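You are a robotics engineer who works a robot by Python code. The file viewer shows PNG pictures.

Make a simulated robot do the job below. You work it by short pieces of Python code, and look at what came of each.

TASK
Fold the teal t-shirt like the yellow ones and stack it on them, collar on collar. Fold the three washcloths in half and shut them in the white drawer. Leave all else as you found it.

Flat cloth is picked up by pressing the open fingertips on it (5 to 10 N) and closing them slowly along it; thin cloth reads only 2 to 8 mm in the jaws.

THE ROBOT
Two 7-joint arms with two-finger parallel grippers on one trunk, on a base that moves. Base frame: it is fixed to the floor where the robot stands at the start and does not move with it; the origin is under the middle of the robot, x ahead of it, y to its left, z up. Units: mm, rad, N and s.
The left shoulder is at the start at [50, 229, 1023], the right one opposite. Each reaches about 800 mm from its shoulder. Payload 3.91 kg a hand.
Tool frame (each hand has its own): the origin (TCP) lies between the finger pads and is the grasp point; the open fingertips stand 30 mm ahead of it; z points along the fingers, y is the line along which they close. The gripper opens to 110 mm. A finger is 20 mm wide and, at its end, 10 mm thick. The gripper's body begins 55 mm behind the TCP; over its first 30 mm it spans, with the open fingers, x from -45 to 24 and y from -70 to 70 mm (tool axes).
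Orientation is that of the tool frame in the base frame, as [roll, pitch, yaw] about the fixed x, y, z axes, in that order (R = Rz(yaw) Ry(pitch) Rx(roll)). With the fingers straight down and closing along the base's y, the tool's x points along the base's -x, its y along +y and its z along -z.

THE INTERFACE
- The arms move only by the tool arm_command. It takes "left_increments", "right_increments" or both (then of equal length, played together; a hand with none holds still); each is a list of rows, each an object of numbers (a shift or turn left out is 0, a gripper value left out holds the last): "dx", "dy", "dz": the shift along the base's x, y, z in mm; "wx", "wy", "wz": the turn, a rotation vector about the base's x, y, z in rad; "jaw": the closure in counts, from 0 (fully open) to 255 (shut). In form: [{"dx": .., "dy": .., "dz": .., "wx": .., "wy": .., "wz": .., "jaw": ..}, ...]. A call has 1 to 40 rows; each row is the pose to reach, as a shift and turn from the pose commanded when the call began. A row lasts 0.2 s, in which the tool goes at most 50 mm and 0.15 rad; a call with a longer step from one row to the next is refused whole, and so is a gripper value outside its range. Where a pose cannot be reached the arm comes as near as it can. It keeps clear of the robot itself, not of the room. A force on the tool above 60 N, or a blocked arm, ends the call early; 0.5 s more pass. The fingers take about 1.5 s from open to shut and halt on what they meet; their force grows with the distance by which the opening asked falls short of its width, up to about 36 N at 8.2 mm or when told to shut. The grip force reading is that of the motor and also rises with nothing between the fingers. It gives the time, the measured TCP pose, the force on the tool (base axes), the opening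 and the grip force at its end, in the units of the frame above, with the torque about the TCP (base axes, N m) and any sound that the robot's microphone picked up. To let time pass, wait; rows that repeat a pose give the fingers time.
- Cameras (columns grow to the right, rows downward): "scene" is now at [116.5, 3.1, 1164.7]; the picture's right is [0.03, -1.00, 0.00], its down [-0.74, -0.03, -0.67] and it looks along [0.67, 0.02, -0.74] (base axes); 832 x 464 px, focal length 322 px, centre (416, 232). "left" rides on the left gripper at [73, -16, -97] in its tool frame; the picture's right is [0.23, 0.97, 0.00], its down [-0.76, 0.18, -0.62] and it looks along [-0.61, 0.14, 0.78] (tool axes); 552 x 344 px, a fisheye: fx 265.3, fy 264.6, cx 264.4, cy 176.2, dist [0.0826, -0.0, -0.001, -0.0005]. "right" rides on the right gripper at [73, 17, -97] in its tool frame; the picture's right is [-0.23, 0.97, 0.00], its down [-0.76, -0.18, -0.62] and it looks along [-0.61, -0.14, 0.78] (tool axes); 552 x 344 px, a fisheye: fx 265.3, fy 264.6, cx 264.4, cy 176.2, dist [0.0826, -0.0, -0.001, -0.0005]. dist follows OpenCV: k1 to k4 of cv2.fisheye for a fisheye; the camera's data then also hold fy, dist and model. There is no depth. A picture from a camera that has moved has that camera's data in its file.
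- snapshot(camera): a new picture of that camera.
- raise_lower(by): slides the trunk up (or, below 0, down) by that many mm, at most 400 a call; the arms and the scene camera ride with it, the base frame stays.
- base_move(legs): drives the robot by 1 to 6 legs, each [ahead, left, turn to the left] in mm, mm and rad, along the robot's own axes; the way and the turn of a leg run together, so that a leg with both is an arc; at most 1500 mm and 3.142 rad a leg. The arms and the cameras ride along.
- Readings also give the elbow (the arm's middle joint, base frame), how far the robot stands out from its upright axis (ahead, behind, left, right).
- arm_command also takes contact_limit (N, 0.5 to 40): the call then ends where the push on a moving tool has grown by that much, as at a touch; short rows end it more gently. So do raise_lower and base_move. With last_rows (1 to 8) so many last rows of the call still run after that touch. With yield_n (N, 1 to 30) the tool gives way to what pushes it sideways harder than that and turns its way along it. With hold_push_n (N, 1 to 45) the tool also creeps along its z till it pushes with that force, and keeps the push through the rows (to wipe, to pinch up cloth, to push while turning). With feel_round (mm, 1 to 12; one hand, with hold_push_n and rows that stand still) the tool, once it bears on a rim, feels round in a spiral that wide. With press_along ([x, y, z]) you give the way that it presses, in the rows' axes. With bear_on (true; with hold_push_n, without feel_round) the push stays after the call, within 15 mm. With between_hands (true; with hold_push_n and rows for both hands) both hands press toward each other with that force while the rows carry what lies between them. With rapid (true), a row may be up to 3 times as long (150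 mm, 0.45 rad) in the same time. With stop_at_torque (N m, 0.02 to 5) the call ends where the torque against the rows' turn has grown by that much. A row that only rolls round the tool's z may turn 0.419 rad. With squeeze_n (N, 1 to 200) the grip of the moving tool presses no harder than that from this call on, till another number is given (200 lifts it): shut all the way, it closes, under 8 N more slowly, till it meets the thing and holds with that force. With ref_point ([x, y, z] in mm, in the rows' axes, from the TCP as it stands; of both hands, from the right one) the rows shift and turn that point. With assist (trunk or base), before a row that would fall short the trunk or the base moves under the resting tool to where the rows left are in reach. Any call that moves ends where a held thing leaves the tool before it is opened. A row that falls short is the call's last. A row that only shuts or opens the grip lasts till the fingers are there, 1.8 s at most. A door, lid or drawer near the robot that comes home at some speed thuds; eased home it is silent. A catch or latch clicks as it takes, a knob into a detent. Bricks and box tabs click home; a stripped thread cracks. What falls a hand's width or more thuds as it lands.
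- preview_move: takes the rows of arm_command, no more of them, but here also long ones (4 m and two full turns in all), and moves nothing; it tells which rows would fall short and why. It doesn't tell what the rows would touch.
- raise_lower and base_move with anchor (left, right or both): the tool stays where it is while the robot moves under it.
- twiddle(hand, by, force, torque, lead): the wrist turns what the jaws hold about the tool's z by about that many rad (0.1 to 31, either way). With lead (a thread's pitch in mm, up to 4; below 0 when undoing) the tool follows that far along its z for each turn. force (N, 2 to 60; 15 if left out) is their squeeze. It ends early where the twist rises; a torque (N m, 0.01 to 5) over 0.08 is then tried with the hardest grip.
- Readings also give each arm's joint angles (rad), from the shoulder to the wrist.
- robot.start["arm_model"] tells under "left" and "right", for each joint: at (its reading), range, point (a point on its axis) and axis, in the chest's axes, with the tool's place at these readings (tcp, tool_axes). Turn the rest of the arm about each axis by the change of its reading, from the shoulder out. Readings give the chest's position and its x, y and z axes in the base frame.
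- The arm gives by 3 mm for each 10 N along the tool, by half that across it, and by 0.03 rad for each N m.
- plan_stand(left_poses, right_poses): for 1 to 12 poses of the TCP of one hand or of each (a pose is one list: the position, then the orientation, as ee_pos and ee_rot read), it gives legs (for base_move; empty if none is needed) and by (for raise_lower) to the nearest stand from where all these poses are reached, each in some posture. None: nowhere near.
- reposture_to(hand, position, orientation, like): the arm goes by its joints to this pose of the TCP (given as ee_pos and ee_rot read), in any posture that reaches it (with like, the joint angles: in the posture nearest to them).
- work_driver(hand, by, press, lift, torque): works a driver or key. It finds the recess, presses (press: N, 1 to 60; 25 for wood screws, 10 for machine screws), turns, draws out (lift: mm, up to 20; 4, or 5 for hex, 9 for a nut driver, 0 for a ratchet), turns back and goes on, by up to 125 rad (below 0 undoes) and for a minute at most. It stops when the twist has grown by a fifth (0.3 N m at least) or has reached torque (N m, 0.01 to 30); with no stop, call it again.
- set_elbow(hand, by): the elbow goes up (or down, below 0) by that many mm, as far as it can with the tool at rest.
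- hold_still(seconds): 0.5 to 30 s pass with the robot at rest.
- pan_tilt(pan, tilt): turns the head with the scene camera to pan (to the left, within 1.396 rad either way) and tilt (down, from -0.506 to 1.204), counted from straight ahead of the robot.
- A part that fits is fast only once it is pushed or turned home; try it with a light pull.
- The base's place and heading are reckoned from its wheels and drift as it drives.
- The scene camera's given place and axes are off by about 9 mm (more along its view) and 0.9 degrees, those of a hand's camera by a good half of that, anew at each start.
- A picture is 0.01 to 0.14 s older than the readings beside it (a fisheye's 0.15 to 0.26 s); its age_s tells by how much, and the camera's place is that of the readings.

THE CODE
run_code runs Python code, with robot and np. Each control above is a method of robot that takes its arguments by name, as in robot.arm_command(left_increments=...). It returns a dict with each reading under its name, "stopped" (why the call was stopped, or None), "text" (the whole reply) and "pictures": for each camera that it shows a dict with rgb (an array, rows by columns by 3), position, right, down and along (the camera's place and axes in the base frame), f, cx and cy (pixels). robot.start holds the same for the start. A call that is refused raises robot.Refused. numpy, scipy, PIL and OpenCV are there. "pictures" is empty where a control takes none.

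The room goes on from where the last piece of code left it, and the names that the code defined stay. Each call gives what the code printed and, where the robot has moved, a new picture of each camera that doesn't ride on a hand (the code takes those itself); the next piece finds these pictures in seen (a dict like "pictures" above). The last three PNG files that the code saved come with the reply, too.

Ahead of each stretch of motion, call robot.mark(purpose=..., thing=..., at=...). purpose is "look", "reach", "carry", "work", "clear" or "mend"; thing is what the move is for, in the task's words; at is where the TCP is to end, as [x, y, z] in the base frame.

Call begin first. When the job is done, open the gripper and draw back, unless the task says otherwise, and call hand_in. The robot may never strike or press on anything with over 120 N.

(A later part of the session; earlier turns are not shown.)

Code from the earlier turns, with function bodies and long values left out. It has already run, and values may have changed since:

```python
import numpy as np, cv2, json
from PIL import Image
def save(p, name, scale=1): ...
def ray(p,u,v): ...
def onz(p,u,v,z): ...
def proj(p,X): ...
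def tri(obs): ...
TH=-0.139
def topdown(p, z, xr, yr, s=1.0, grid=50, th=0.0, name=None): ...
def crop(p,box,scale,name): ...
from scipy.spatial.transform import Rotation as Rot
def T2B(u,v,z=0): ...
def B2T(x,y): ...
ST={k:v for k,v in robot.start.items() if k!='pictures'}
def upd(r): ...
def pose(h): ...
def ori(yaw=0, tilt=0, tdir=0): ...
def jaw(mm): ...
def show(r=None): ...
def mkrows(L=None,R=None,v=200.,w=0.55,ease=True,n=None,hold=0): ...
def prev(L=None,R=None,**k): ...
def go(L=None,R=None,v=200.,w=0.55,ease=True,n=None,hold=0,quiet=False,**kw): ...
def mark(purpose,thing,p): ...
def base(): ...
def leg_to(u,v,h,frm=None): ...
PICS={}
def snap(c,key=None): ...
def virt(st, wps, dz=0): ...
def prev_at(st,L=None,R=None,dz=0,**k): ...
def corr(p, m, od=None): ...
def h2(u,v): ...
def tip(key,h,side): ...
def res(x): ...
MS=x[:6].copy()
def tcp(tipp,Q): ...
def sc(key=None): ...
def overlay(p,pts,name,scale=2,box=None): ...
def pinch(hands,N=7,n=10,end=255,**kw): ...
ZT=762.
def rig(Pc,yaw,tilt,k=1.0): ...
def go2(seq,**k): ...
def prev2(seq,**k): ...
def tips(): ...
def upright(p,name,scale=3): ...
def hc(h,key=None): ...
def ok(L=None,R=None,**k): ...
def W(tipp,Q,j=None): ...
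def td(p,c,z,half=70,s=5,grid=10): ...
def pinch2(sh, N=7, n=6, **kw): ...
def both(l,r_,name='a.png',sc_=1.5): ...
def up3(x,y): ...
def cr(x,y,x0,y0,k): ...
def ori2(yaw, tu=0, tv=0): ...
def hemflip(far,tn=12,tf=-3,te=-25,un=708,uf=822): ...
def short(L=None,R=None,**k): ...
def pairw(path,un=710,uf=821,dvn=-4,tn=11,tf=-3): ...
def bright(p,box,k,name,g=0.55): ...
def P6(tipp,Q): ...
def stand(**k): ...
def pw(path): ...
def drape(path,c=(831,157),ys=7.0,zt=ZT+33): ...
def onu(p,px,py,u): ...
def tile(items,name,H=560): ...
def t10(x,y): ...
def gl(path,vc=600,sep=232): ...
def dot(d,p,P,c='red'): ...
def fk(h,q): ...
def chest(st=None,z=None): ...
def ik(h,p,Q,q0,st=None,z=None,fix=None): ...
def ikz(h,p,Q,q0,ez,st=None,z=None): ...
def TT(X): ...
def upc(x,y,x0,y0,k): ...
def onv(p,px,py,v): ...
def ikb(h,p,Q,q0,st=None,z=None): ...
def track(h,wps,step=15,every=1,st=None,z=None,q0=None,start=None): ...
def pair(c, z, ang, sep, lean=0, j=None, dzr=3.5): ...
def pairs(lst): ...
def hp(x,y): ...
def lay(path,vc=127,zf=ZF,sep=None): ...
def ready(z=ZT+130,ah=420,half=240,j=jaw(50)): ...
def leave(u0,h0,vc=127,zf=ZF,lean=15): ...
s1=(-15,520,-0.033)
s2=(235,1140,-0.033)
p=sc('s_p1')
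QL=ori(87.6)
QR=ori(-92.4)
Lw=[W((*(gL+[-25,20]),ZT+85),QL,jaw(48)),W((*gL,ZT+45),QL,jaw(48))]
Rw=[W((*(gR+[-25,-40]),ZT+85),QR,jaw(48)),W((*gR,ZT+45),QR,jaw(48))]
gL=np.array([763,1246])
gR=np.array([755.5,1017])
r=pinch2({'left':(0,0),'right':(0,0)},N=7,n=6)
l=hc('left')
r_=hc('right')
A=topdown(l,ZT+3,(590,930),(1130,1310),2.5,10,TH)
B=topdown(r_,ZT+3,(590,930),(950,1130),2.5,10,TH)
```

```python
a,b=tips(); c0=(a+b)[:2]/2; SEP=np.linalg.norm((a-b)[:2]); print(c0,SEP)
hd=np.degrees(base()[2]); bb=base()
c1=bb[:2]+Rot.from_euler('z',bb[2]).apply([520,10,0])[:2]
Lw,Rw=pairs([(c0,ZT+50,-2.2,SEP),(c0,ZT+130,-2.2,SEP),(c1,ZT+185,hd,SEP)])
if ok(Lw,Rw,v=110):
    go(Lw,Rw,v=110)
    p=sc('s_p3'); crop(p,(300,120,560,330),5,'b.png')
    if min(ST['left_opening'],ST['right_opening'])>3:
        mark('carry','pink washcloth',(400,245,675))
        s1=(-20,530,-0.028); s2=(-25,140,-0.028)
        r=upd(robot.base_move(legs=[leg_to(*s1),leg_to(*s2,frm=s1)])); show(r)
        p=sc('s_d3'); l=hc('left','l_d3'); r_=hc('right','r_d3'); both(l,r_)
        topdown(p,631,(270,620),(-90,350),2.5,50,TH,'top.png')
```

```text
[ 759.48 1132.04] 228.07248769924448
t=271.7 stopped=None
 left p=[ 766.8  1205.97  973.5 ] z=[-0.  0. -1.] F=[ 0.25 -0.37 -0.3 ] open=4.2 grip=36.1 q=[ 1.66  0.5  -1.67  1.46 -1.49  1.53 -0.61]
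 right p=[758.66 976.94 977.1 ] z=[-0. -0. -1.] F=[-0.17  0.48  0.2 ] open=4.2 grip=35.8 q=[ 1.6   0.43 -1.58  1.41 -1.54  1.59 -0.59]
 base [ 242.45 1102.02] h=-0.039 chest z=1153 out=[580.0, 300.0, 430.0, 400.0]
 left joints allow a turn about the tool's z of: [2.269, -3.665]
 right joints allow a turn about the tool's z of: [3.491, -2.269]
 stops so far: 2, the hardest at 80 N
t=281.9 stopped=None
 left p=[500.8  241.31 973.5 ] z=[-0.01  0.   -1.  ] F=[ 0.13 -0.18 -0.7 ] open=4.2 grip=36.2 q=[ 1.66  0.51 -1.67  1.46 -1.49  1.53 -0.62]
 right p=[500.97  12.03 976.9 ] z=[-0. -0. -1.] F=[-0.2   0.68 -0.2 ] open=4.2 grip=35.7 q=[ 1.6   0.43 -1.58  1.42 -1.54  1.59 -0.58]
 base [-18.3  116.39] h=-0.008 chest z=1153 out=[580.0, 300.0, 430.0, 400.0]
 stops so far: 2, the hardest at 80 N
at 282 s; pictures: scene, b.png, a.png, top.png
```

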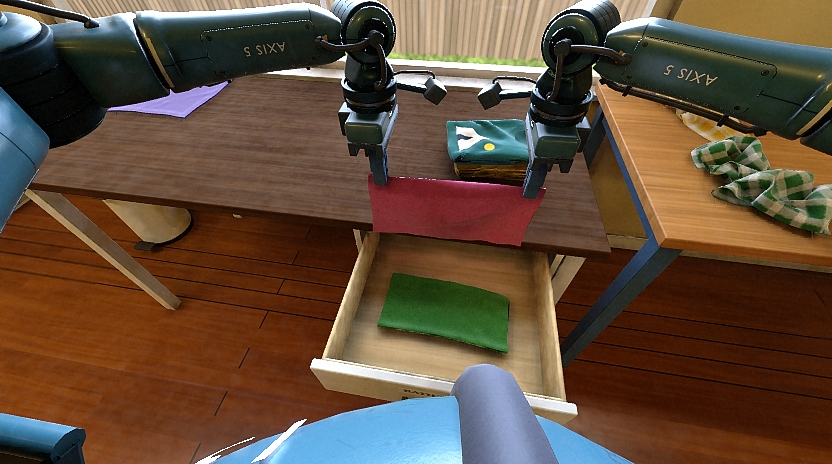

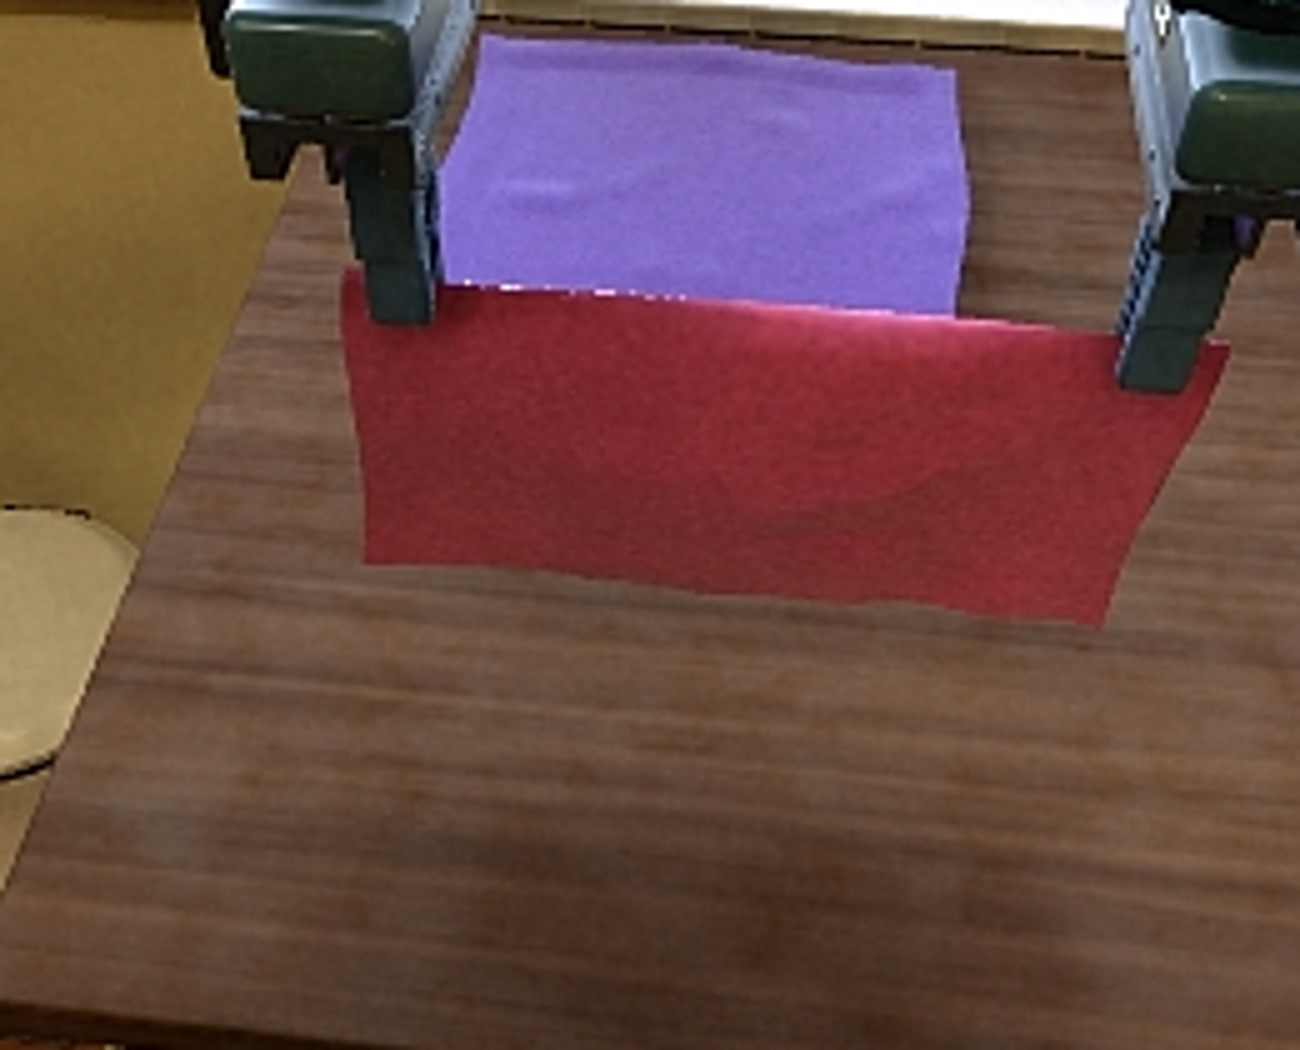

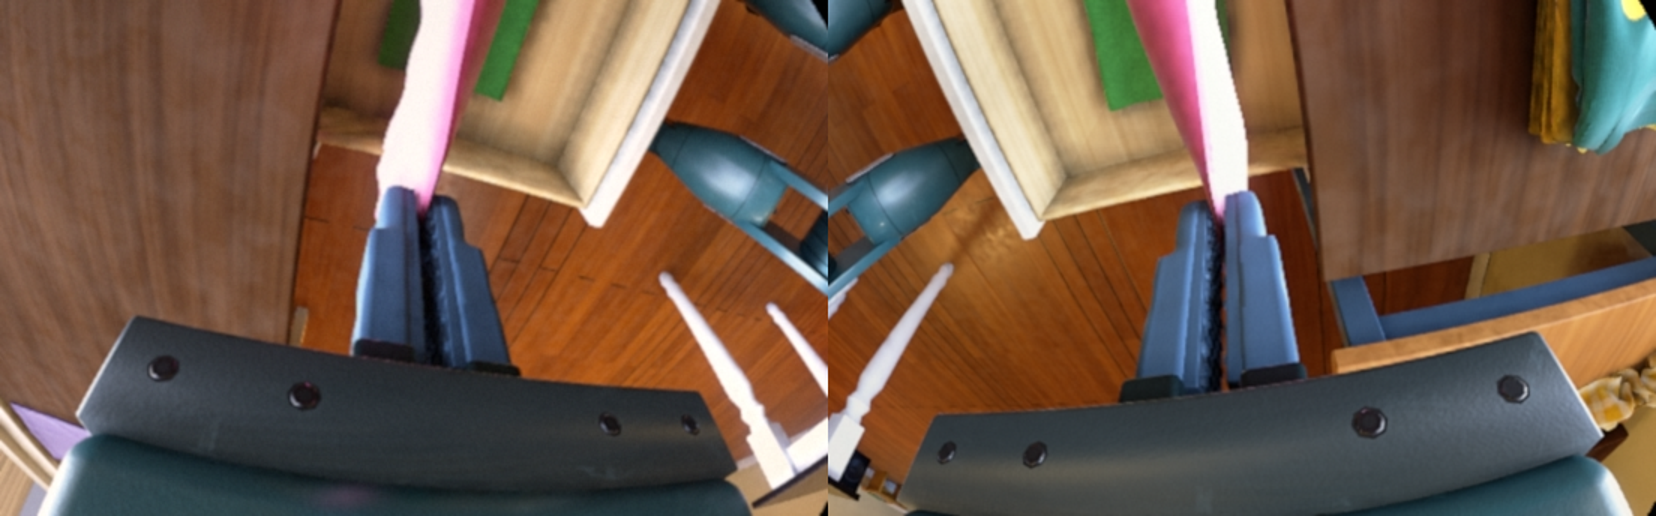

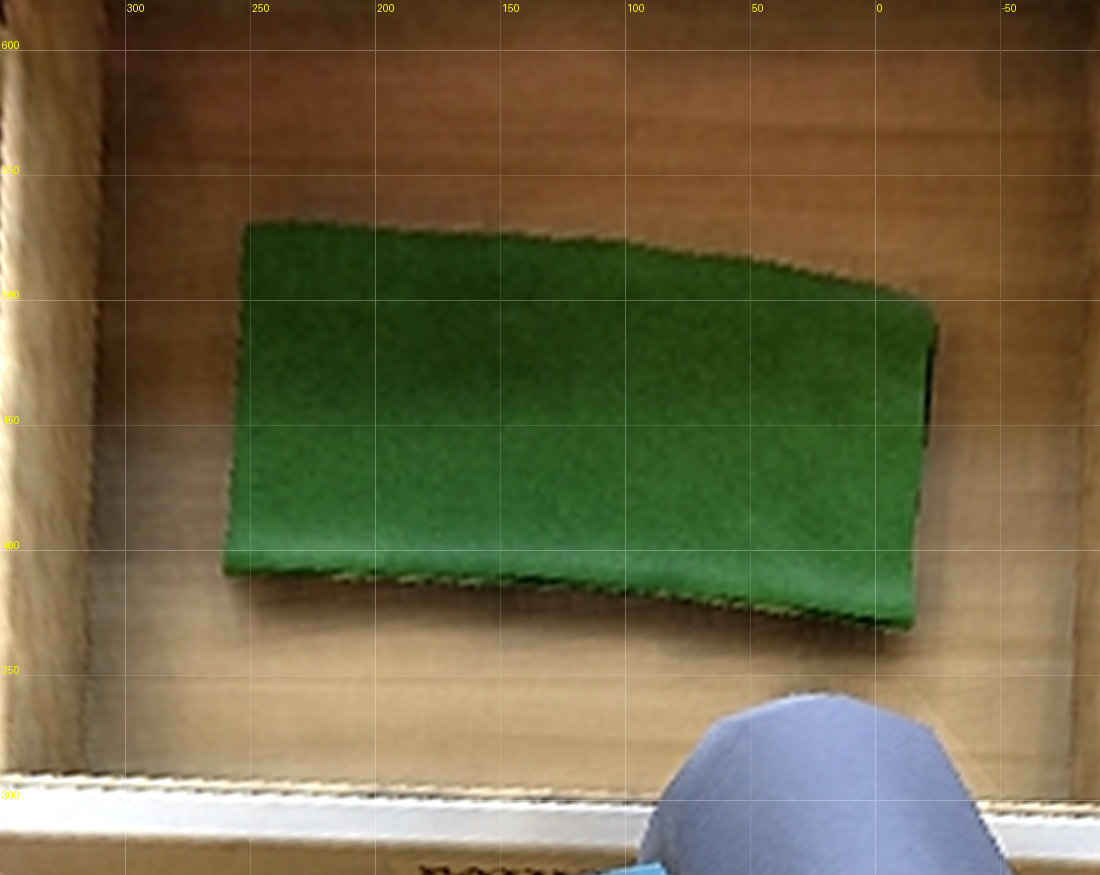

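```python
def sp(u,v,z,cam): return tuple(proj(cam,T2B(u,v,z))[0])
p2=corr(PICS['s_d2'],MS)
X,e=tri([(l,*hp(501,101)),(p,*sp(391,260,631,p))]);print('L fold corner',TT(X),e)
X,e=tri([(r_,*hp(1110,110)),(p,*sp(369,-14,631,p))]);print('R fold corner',TT(X),e)
X,e=tri([(l,*hp(378,64)),(p,*sp(530,252,631,p))]);print('L open corner',TT(X),e)
crop(l,(200,0,420,160),5,'a.png');crop(r_,(130,0,350,160),5,'b.png')
for xy in [(373,231),(520,246),(445,238)]: print(onu(p,*xy,501),TT(onz(p,*xy,818)))
for xy in [(378,180),(392,120),(420,40)]: print('far layer end L',TT(onz(l,*hp(*xy),820)))
for xy in [(1248,180),(1235,80)]: print('far layer end R',TT(onz(r_,*hp(*xy),820)))
```

```text
L fold corner [387.51 257.28 638.67] [1.2, 1.2]
R fold corner [366.19  -8.39 637.12] [4.2, 4.2]
L open corner [525.7  249.97 637.42] [0.8, 0.8]
[501.   273.65 813.86] [497.51 272.39 818.  ]
[501.    -7.93 813.61] [497.29  -6.66 818.  ]
[501.   132.71 814.76] [498.26 132.68 818.  ]
far layer end L [509.87 292.48 820.  ]
far layer end L [509.63 248.23 820.  ]
far layer end L [504.46 195.5  820.  ]
far layer end R [506.24 -37.21 820.  ]
far layer end R [513.04  32.12 820.  ]
at 282 s; pictures: a.png, b.png
```

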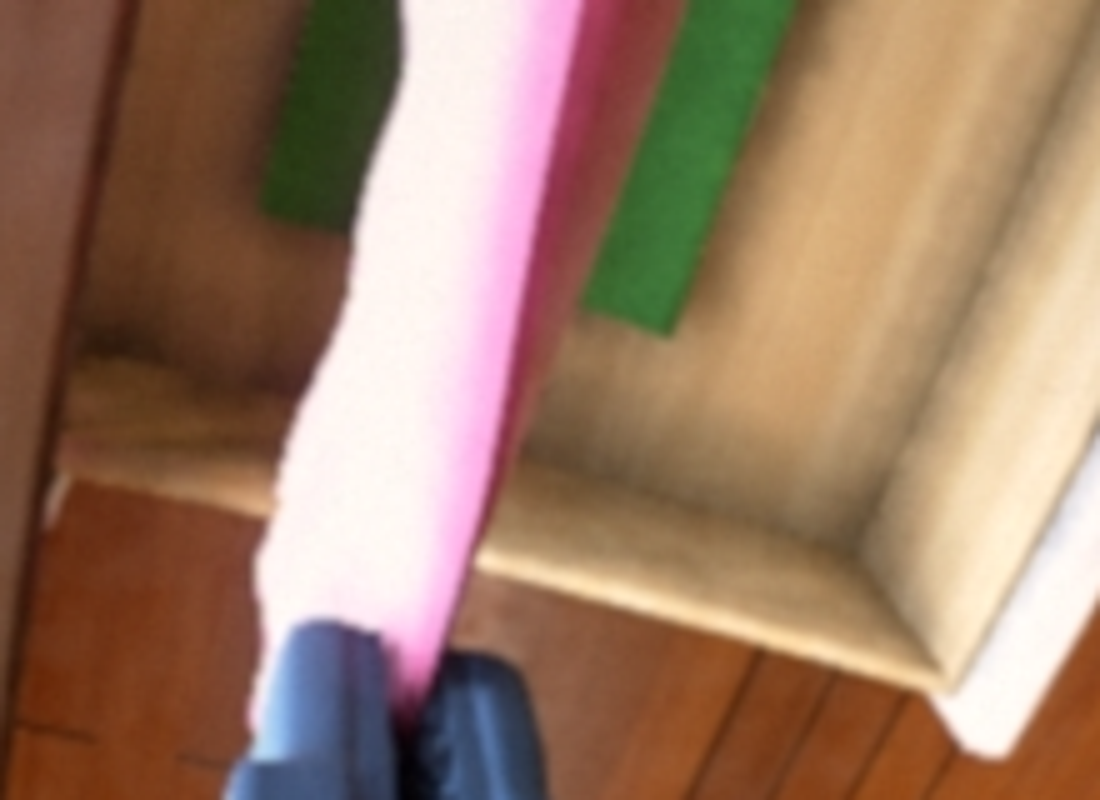

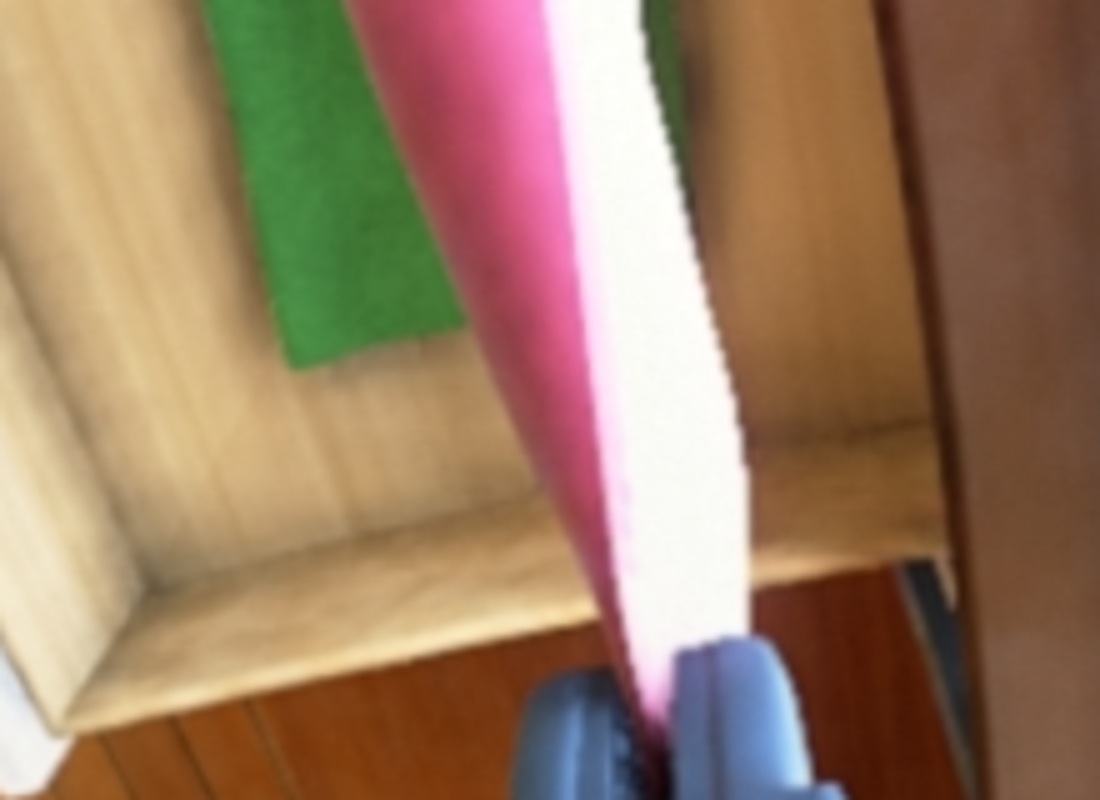

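```python
AD=-2.2
path=[(532,205,0),(538,150,2),(530,122,4),(499,102,7),(458,64,11)]
Lw,Rw=lay(path,vc=121)
if ok(Lw,Rw,v=110):
    go(Lw,Rw,v=110,quiet=True)
    l=hc('left'); r_=hc('right'); both(l,r_)
    p=sc(); crop(p,(310,200,590,400),5,'b.png'); show()
```

```text
t=285.5 stopped=None
 left p=[456.65 234.23 718.5 ] z=[ 0.19 -0.01 -0.98] F=[ 0.18 -0.58 -0.2 ] open=4.2 grip=36.0 q=[ 1.25  0.47 -1.93  1.5  -2.06  0.99 -0.34]
 right p=[448.07   6.14 721.3 ] z=[ 0.19 -0.   -0.98] F=[-0.18  0.58 -0.1 ] open=4.0 grip=36.0 q=[ 1.18  0.45 -1.83  1.51 -2.13  1.08 -0.26]
 base [-18.27 116.19] h=-0.008 chest z=1153 out=[520.0, 300.0, 430.0, 420.0]
at 286 s; pictures: scene, a.png, b.png
```

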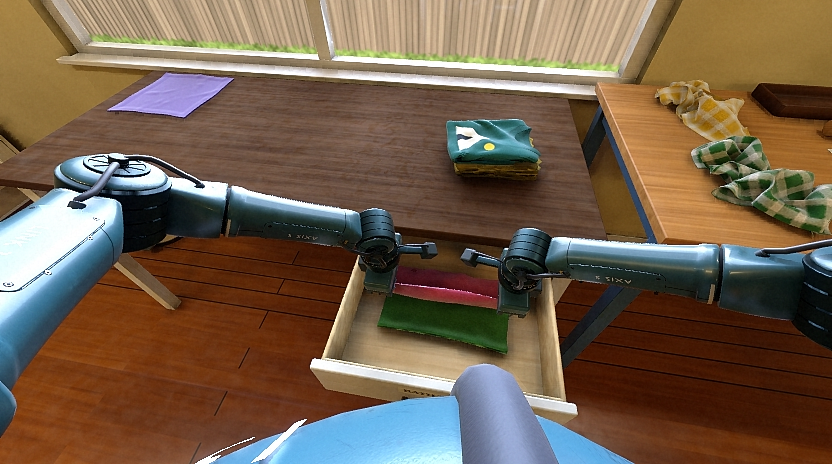

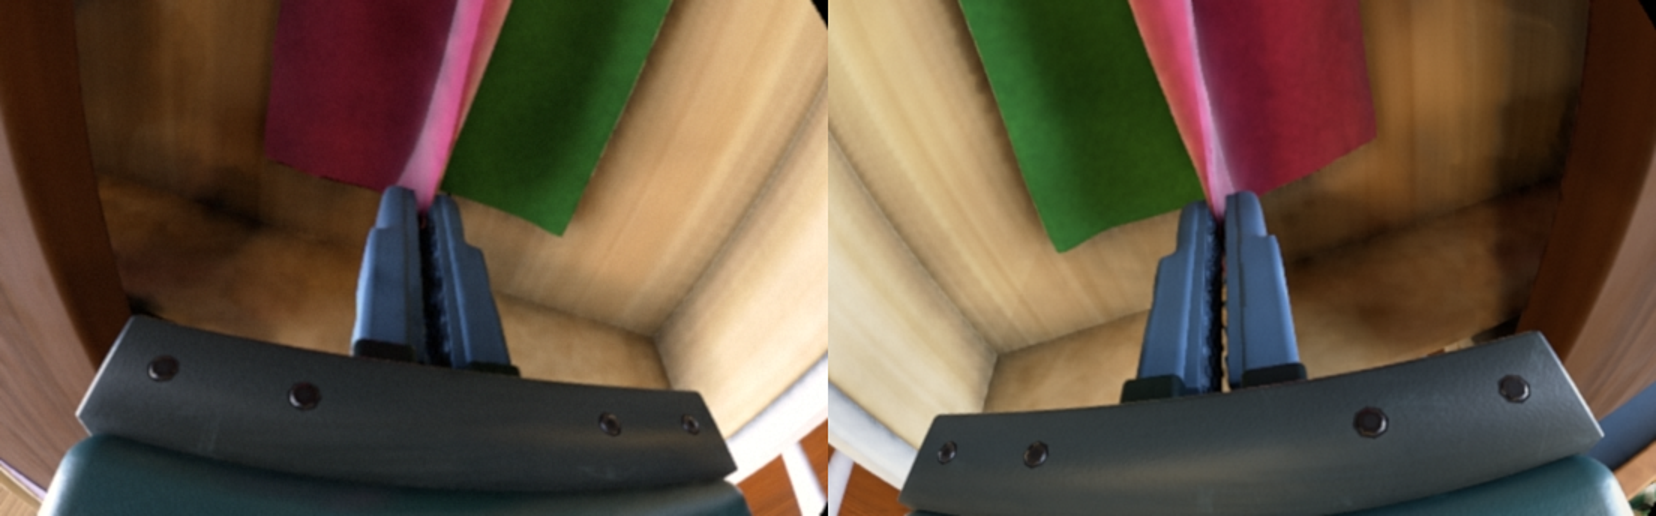

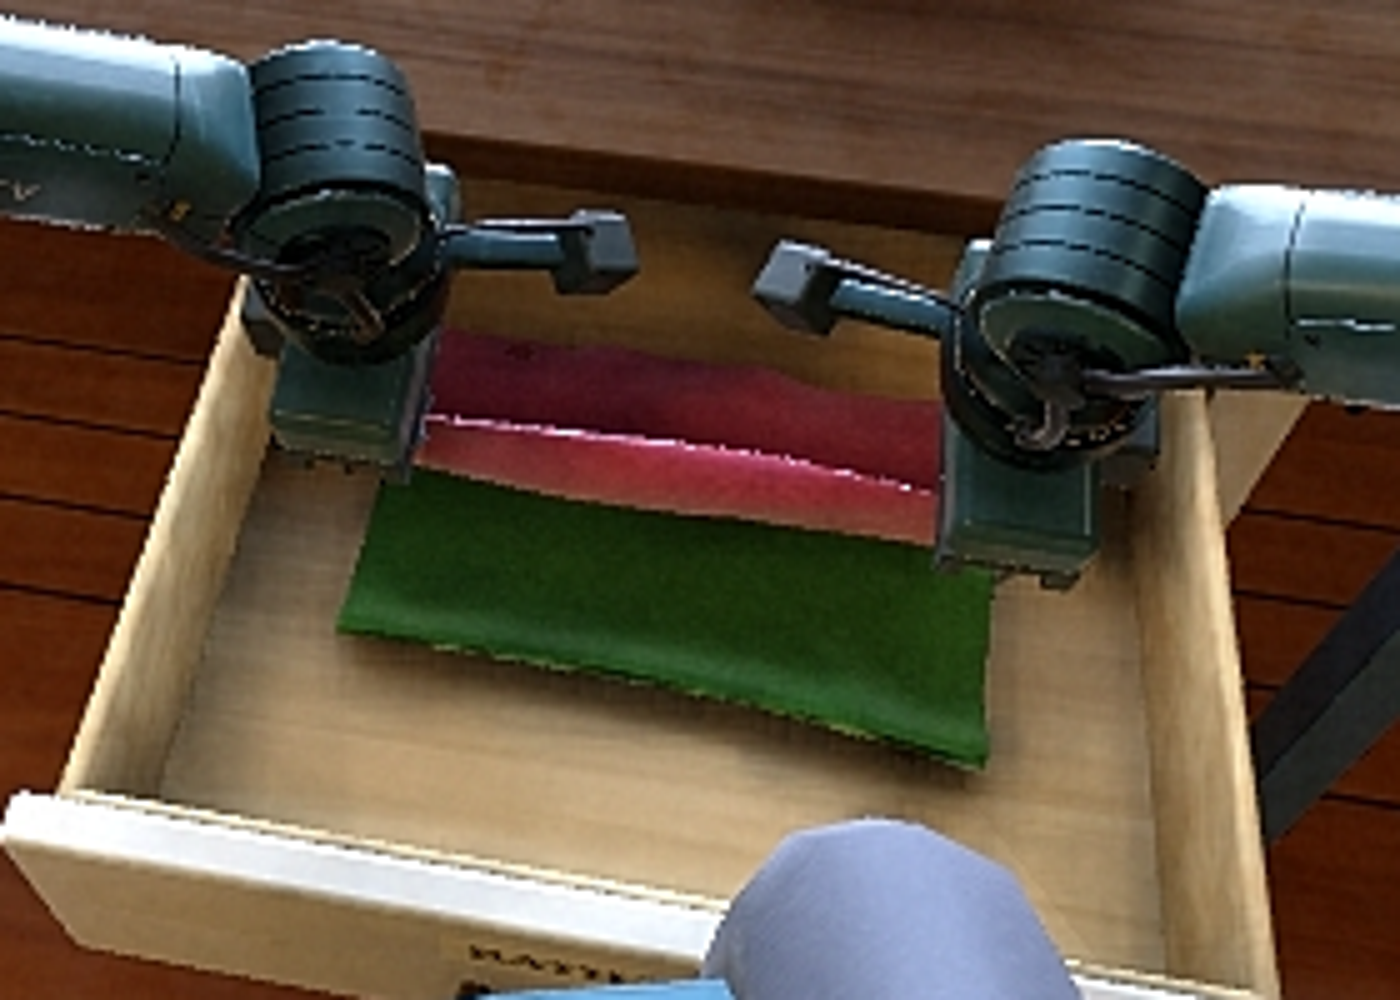

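```python
Lw,Rw=lay([(429,37,14),(414,25,15)],vc=121)
if ok(Lw,Rw,v=70):
    r=go(Lw,Rw,v=70,quiet=True)
    l=hc('left'); r_=hc('right'); both(l,r_); print(ST['left_wrist_force'],ST['right_wrist_force'])
    L1,R1,L2,R2=leave(414,25,vc=121)
    mark('clear','pink washcloth',L2[-1][0])
    if not r['stopped'] and ok(L1+L2,R1+R2):
        r=go(L1,R1,v=45,w=0.3,quiet=True)
        l2=hc('left'); r2=hc('right')
        if not r['stopped']: go(L2,R2,v=200)
        p=sc('s_d4'); crop(p,(310,200,590,420),5,'b.png'); topdown(p,638,(270,620),(-90,350),2.5,50,TH,'top.png')
        Image.fromarray(np.vstack([np.hstack([l['rgb'],r_['rgb']]),np.hstack([l2['rgb'],r2['rgb']])])).resize((1656,1032),Image.BICUBIC).save('a.png')
```

```text
[0.4, -0.5, -0.5] [0.1, 0.1, 0.0]
t=291.8 stopped=None
 left p=[404.08 353.09 922.6 ] z=[-0.  0. -1.] F=[ 0.15 -0.38 -0.5 ] open=48.2 grip=0.0 q=[ 1.61  0.98 -1.75  1.96 -1.61  1.43 -0.59]
 right p=[ 399.71 -127.45  921.7 ] z=[-0.  0. -1.] F=[-0.31  0.06  0.  ] open=48.2 grip=0.2 q=[ 1.52  0.98 -1.65  1.96 -1.64  1.47 -0.6 ]
 base [-18.27 116.19] h=-0.008 chest z=1153 out=[480.0, 300.0, 540.0, 540.0]
 left joints allow a turn about the tool's z of: [2.269, -3.491]
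 right joints allow a turn about the tool's z of: [3.491, -2.269]
 stops so far: 2, the hardest at 80 N
at 292 s; pictures: scene, b.png, top.png, a.png
```

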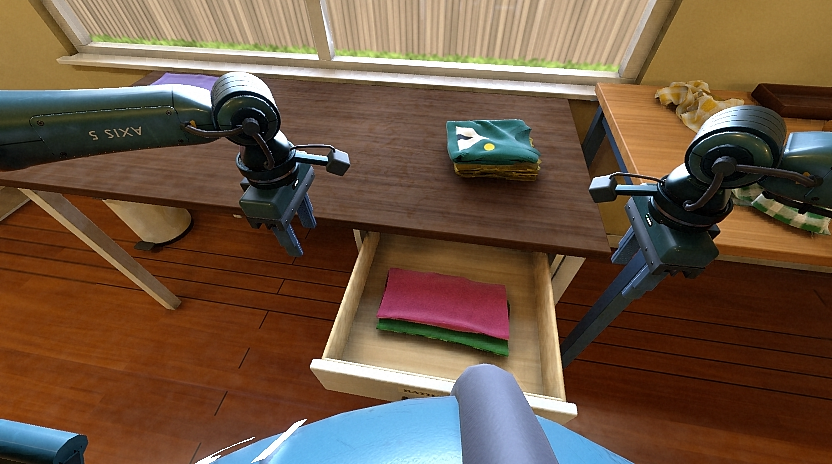

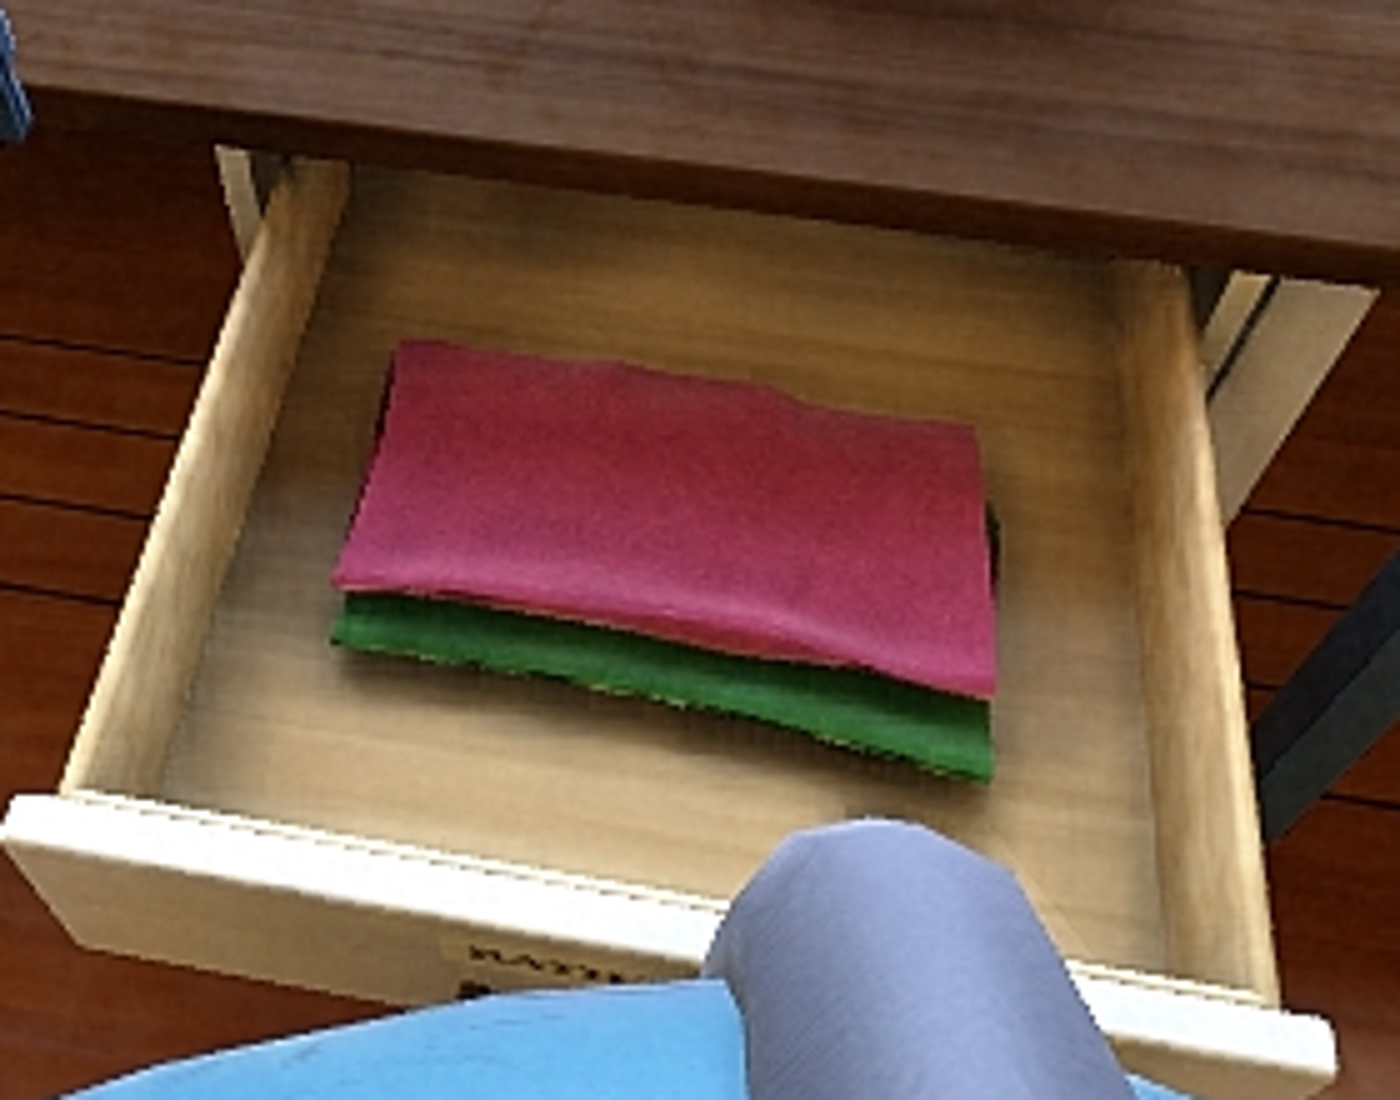

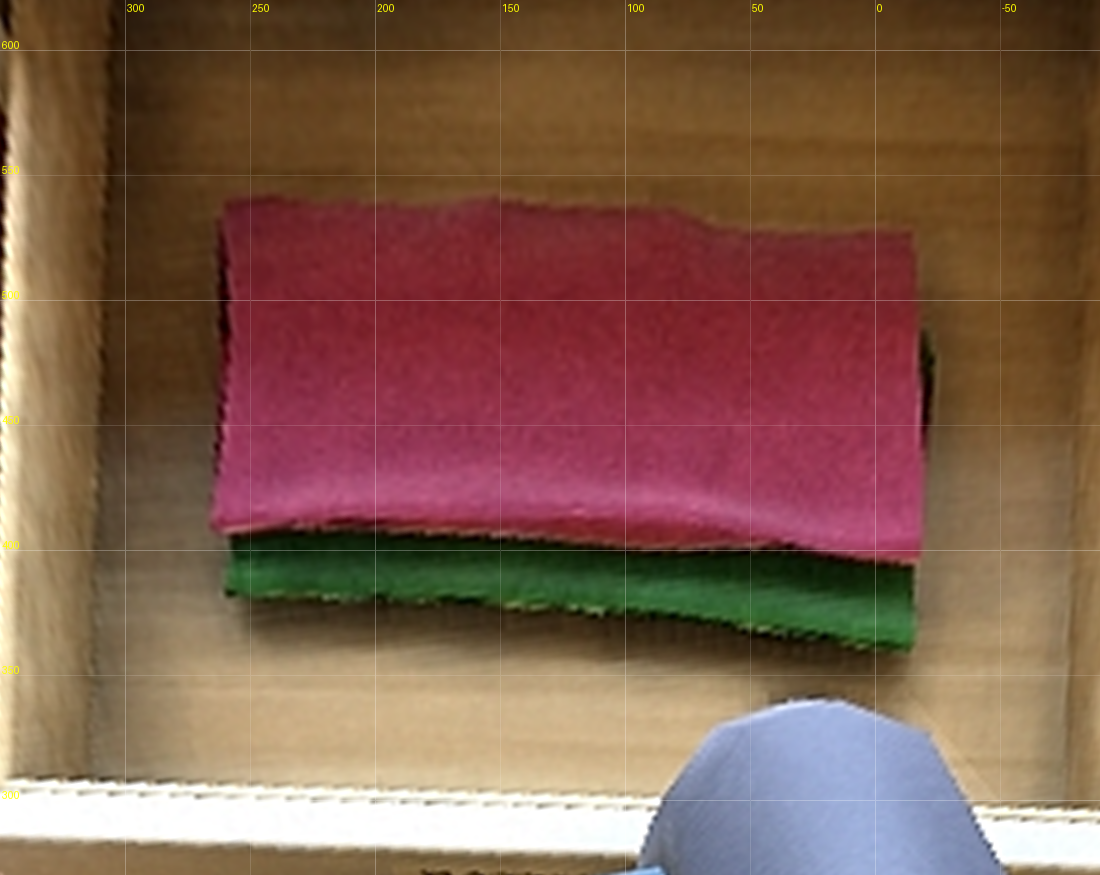

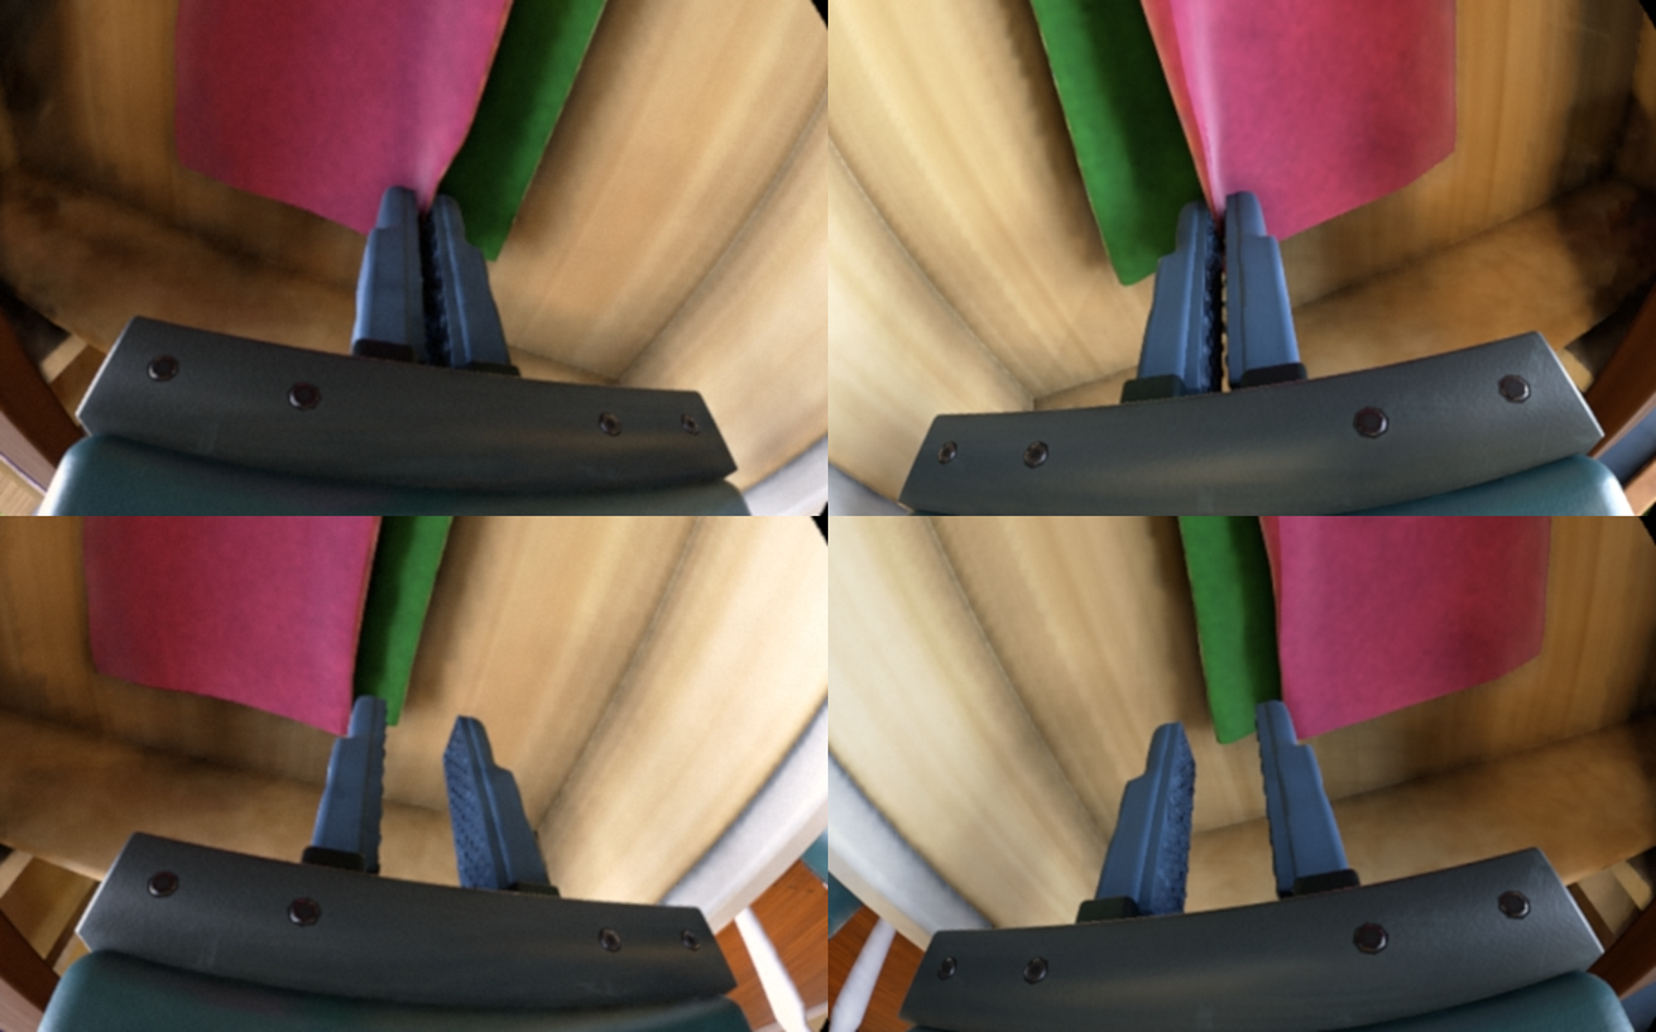

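```python
pp1=corr(PICS['s_p1'],MS); topdown(pp1,ZT+3,(880,1280),(930,1350),2.2,50,TH,'top.png')
for ln in (15,25,35):
    print(ln,stand(left_poses=[P6((978,1235,ZT),ori(88,ln,0)),P6((840,1245,ZT),ori(88))],right_poses=[P6((970,1035,ZT),ori(-92,ln,0)),P6((840,1018,ZT),ori(-92))]))
for st in [(290,1080,-0.03),(270,1100,-0.03),(330,1020,-0.03)]:
  for ln in (15,25,35):
    Lw=[W((900,1235,ZT+80),ori(88,ln,0)),W((978,1235,ZT),ori(88,ln,0)),W((740,1240,ZT),ori(88,ln,0)),W((790,1245,ZT+50),ori(88)),W((845,1248,ZT),ori(88))]
    Rw=[W((900,1035,ZT+80),ori(-92,ln,0)),W((970,1035,ZT),ori(-92,ln,0)),W((732,1040,ZT),ori(-92,ln,0)),W((780,1025,ZT+50),ori(-92)),W((838,1020,ZT),ori(-92))]
    print(st,ln,short(virt(st,Lw),virt(st,Rw))[:200])
```

```text
15 (439, 1013, np.float64(-0.01), -100.0)
25 (439, 1013, np.float64(-0.01), -100.0)
35 (438, 938, np.float64(-0.01), -200.0)
(290, 1080, -0.03) 15 27: right: row 12, 13, 14 (row 12: the arm is stretched; short by 5.0 mm and 0.0 rad
(290, 1080, -0.03) 25 OK
(290, 1080, -0.03) 35 OK
(270, 1100, -0.03) 15 27: left: row 13, 14 (row 13: the arm is stretched; short by 19.0 mm and 0.0 rad | right: row 12, 13, 14, 15 (row 12: the arm is stretched; short by 23.0 mm and 0.0 rad
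(270, 1100, -0.03) 25 29: right: row 13 (row 13: the arm is stretched; short by 9.0 mm and 0.0 rad
(270, 1100, -0.03) 35 OK
(330, 1020, -0.03) 15 28: right: row 14, 15 (row 14: the arm is stretched; short by 12.0 mm and 0.0 rad
(330, 1020, -0.03) 25 OK
(330, 1020, -0.03) 35 31: left: row 21 (row 21: joint 5 at its end; short by 11.0 mm and 0.0 rad
at 292 s; pictures: scene, top.png
```

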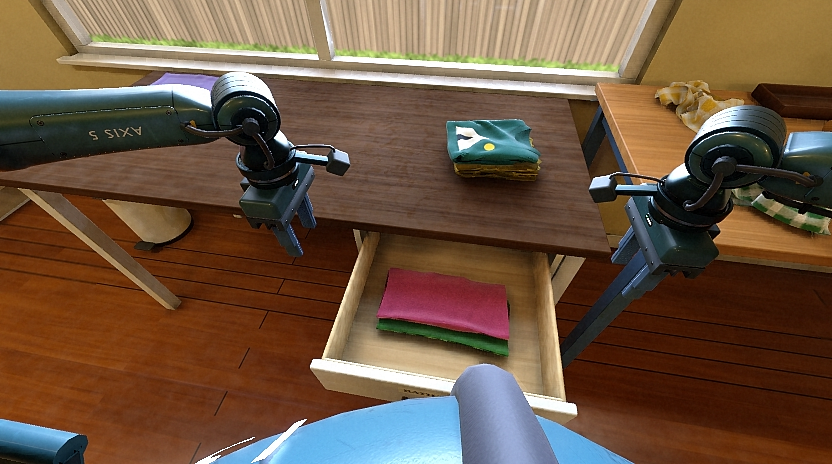

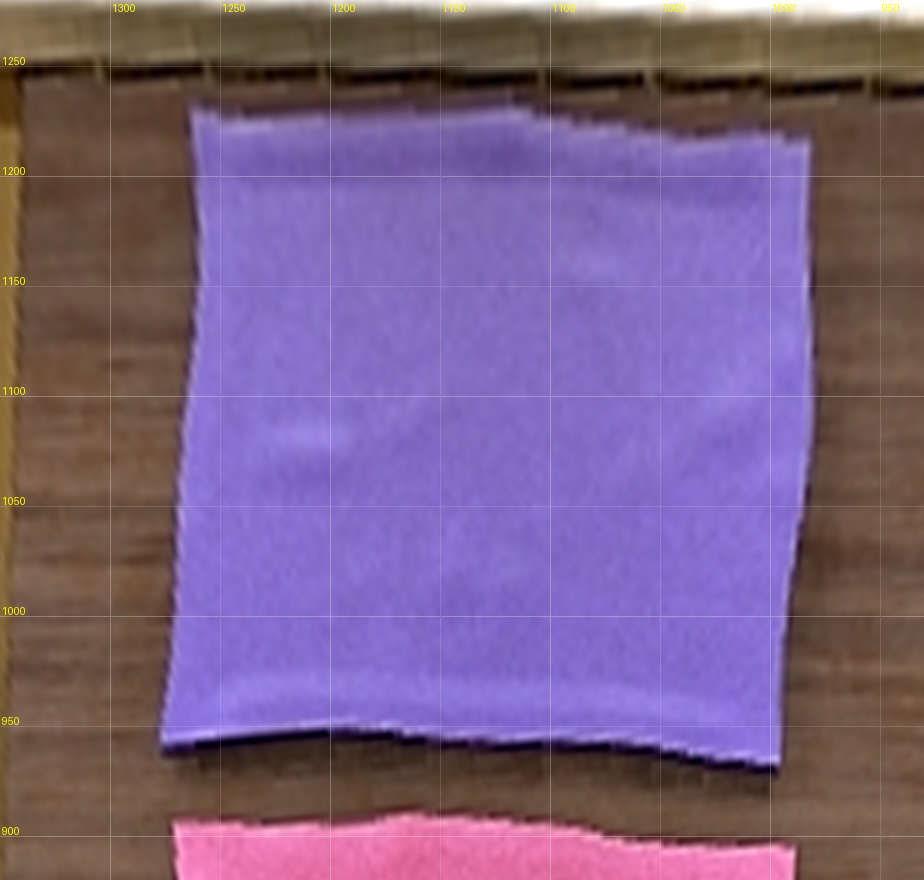

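```python
mark('reach','purple washcloth',(968,1235,ZT+31))
s1=(-15,520,-0.03); s2=(340,1040,-0.03)
r=upd(robot.base_move(legs=[leg_to(*s1),leg_to(*s2,frm=s1)])); show(r)
p=sc('s_u1'); topdown(p,ZT+3,(880,1280),(930,1350),2.2,50,TH,'top.png')
```

```text
t=300.5 stopped=None
 left p=[ 759.5  1266.14  922.  ] z=[ 0.  0. -1.] F=[ 0.23 -0.17 -0.5 ] open=48.2 grip=0.0 q=[ 1.61  0.98 -1.75  1.96 -1.61  1.43 -0.59]
 right p=[754.09 785.86 921.5 ] z=[-0. -0. -1.] F=[-0.1  -0.01  0.2 ] open=48.2 grip=0.1 q=[ 1.53  0.98 -1.65  1.96 -1.64  1.47 -0.6 ]
 base [ 338.73 1029.46] h=-0.011 chest z=1153 out=[480.0, 300.0, 540.0, 540.0]
 stops so far: 2, the hardest at 80 N
at 300 s; pictures: scene, top.png
```

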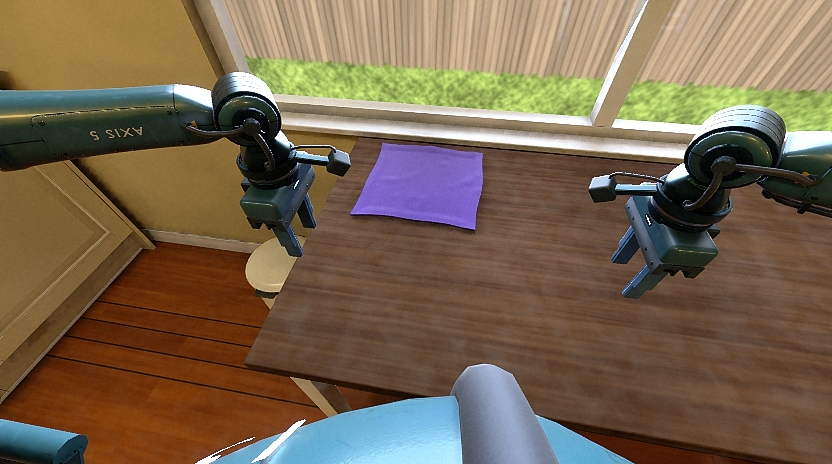

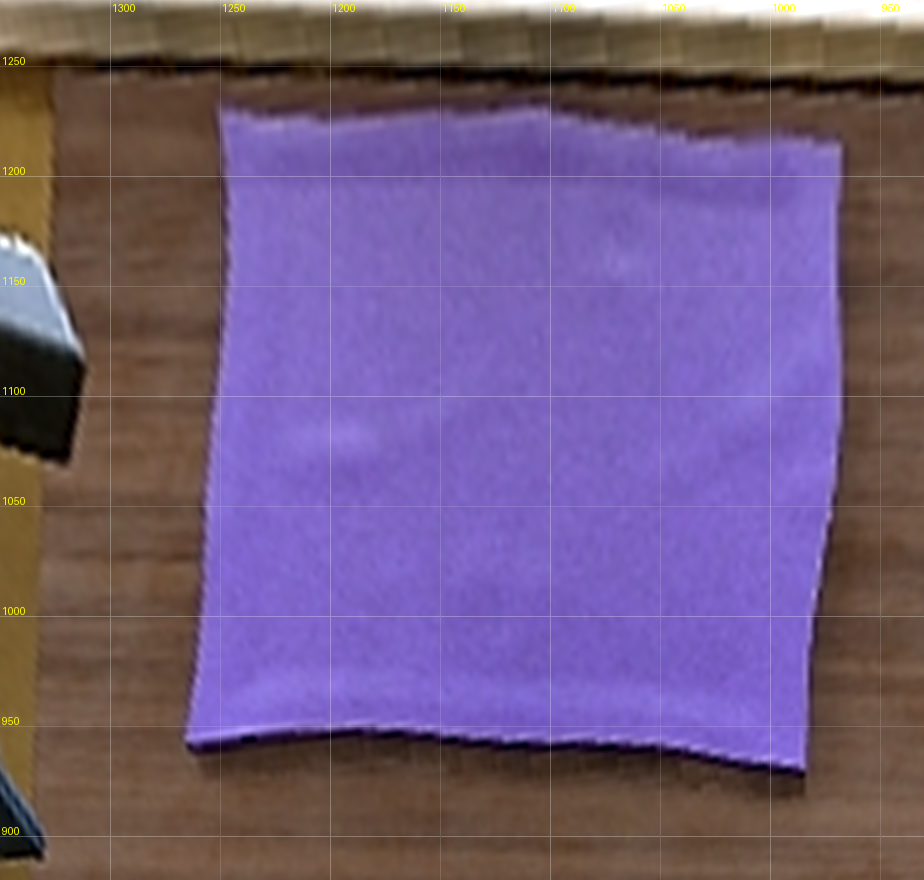

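```python
QL=ori(87.5,24,-2.5); QR=ori(-92.5,24,-2.5)
dL=np.array([990,1230]); dR=np.array([982,1014]); j=jaw(3)
Lw=[W((930,1240,ZT+75),ori(88,16,-2),jaw(15)),W((*dL,ZT+30),QL,j),W((*dL,ZT+12),QL,j)]
Rw=[W((915,975,ZT+75),ori(-92,16,-2),jaw(15)),W((*dR,ZT+33),QR,j),W((*dR,ZT+15),QR,j)]
mv=np.array([-215,0])
print(short(Lw+[W((*dL,ZT+3),QL),W((*(dL+mv),ZT+3),QL),W((820,1232,ZT+50),ori(88)),W((868,1230,ZT),ori(88))],Rw+[W((*dR,ZT+3),QR),W((*(dR+mv),ZT+3),QR),W((810,1005,ZT+50),ori(-92)),W((857,1002,ZT),ori(-92))]))
if ok(Lw,Rw,v=170):
    go(Lw,Rw,v=170)
    l=hc('left'); r_=hc('right'); both(l,r_)
```

```text
OK
t=303.6 stopped=None
 left p=[ 977.74 1231.24  801.1 ] z=[ 0.41 -0.02 -0.91] F=[ 0.32 -0.16 -0.3 ] open=3.2 grip=0.0 q=[ 1.33  0.49 -1.76  1.08 -1.92  0.87 -0.83]
 right p=[ 969.29 1015.19  805.4 ] z=[ 0.41 -0.02 -0.91] F=[-0.04  0.3   0.2 ] open=4.4 grip=0.1 q=[ 1.29 -0.02 -1.71  0.76 -2.04  1.03 -0.57]
 base [ 338.72 1029.56] h=-0.009 chest z=1153 out=[670.0, 300.0, 430.0, 300.0]
 left joints allow a turn about the tool's z of: [2.094, -4.014]
 right joints allow a turn about the tool's z of: [3.84, -2.443]
 stops so far: 2, the hardest at 80 N
at 304 s; pictures: scene, a.png
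```

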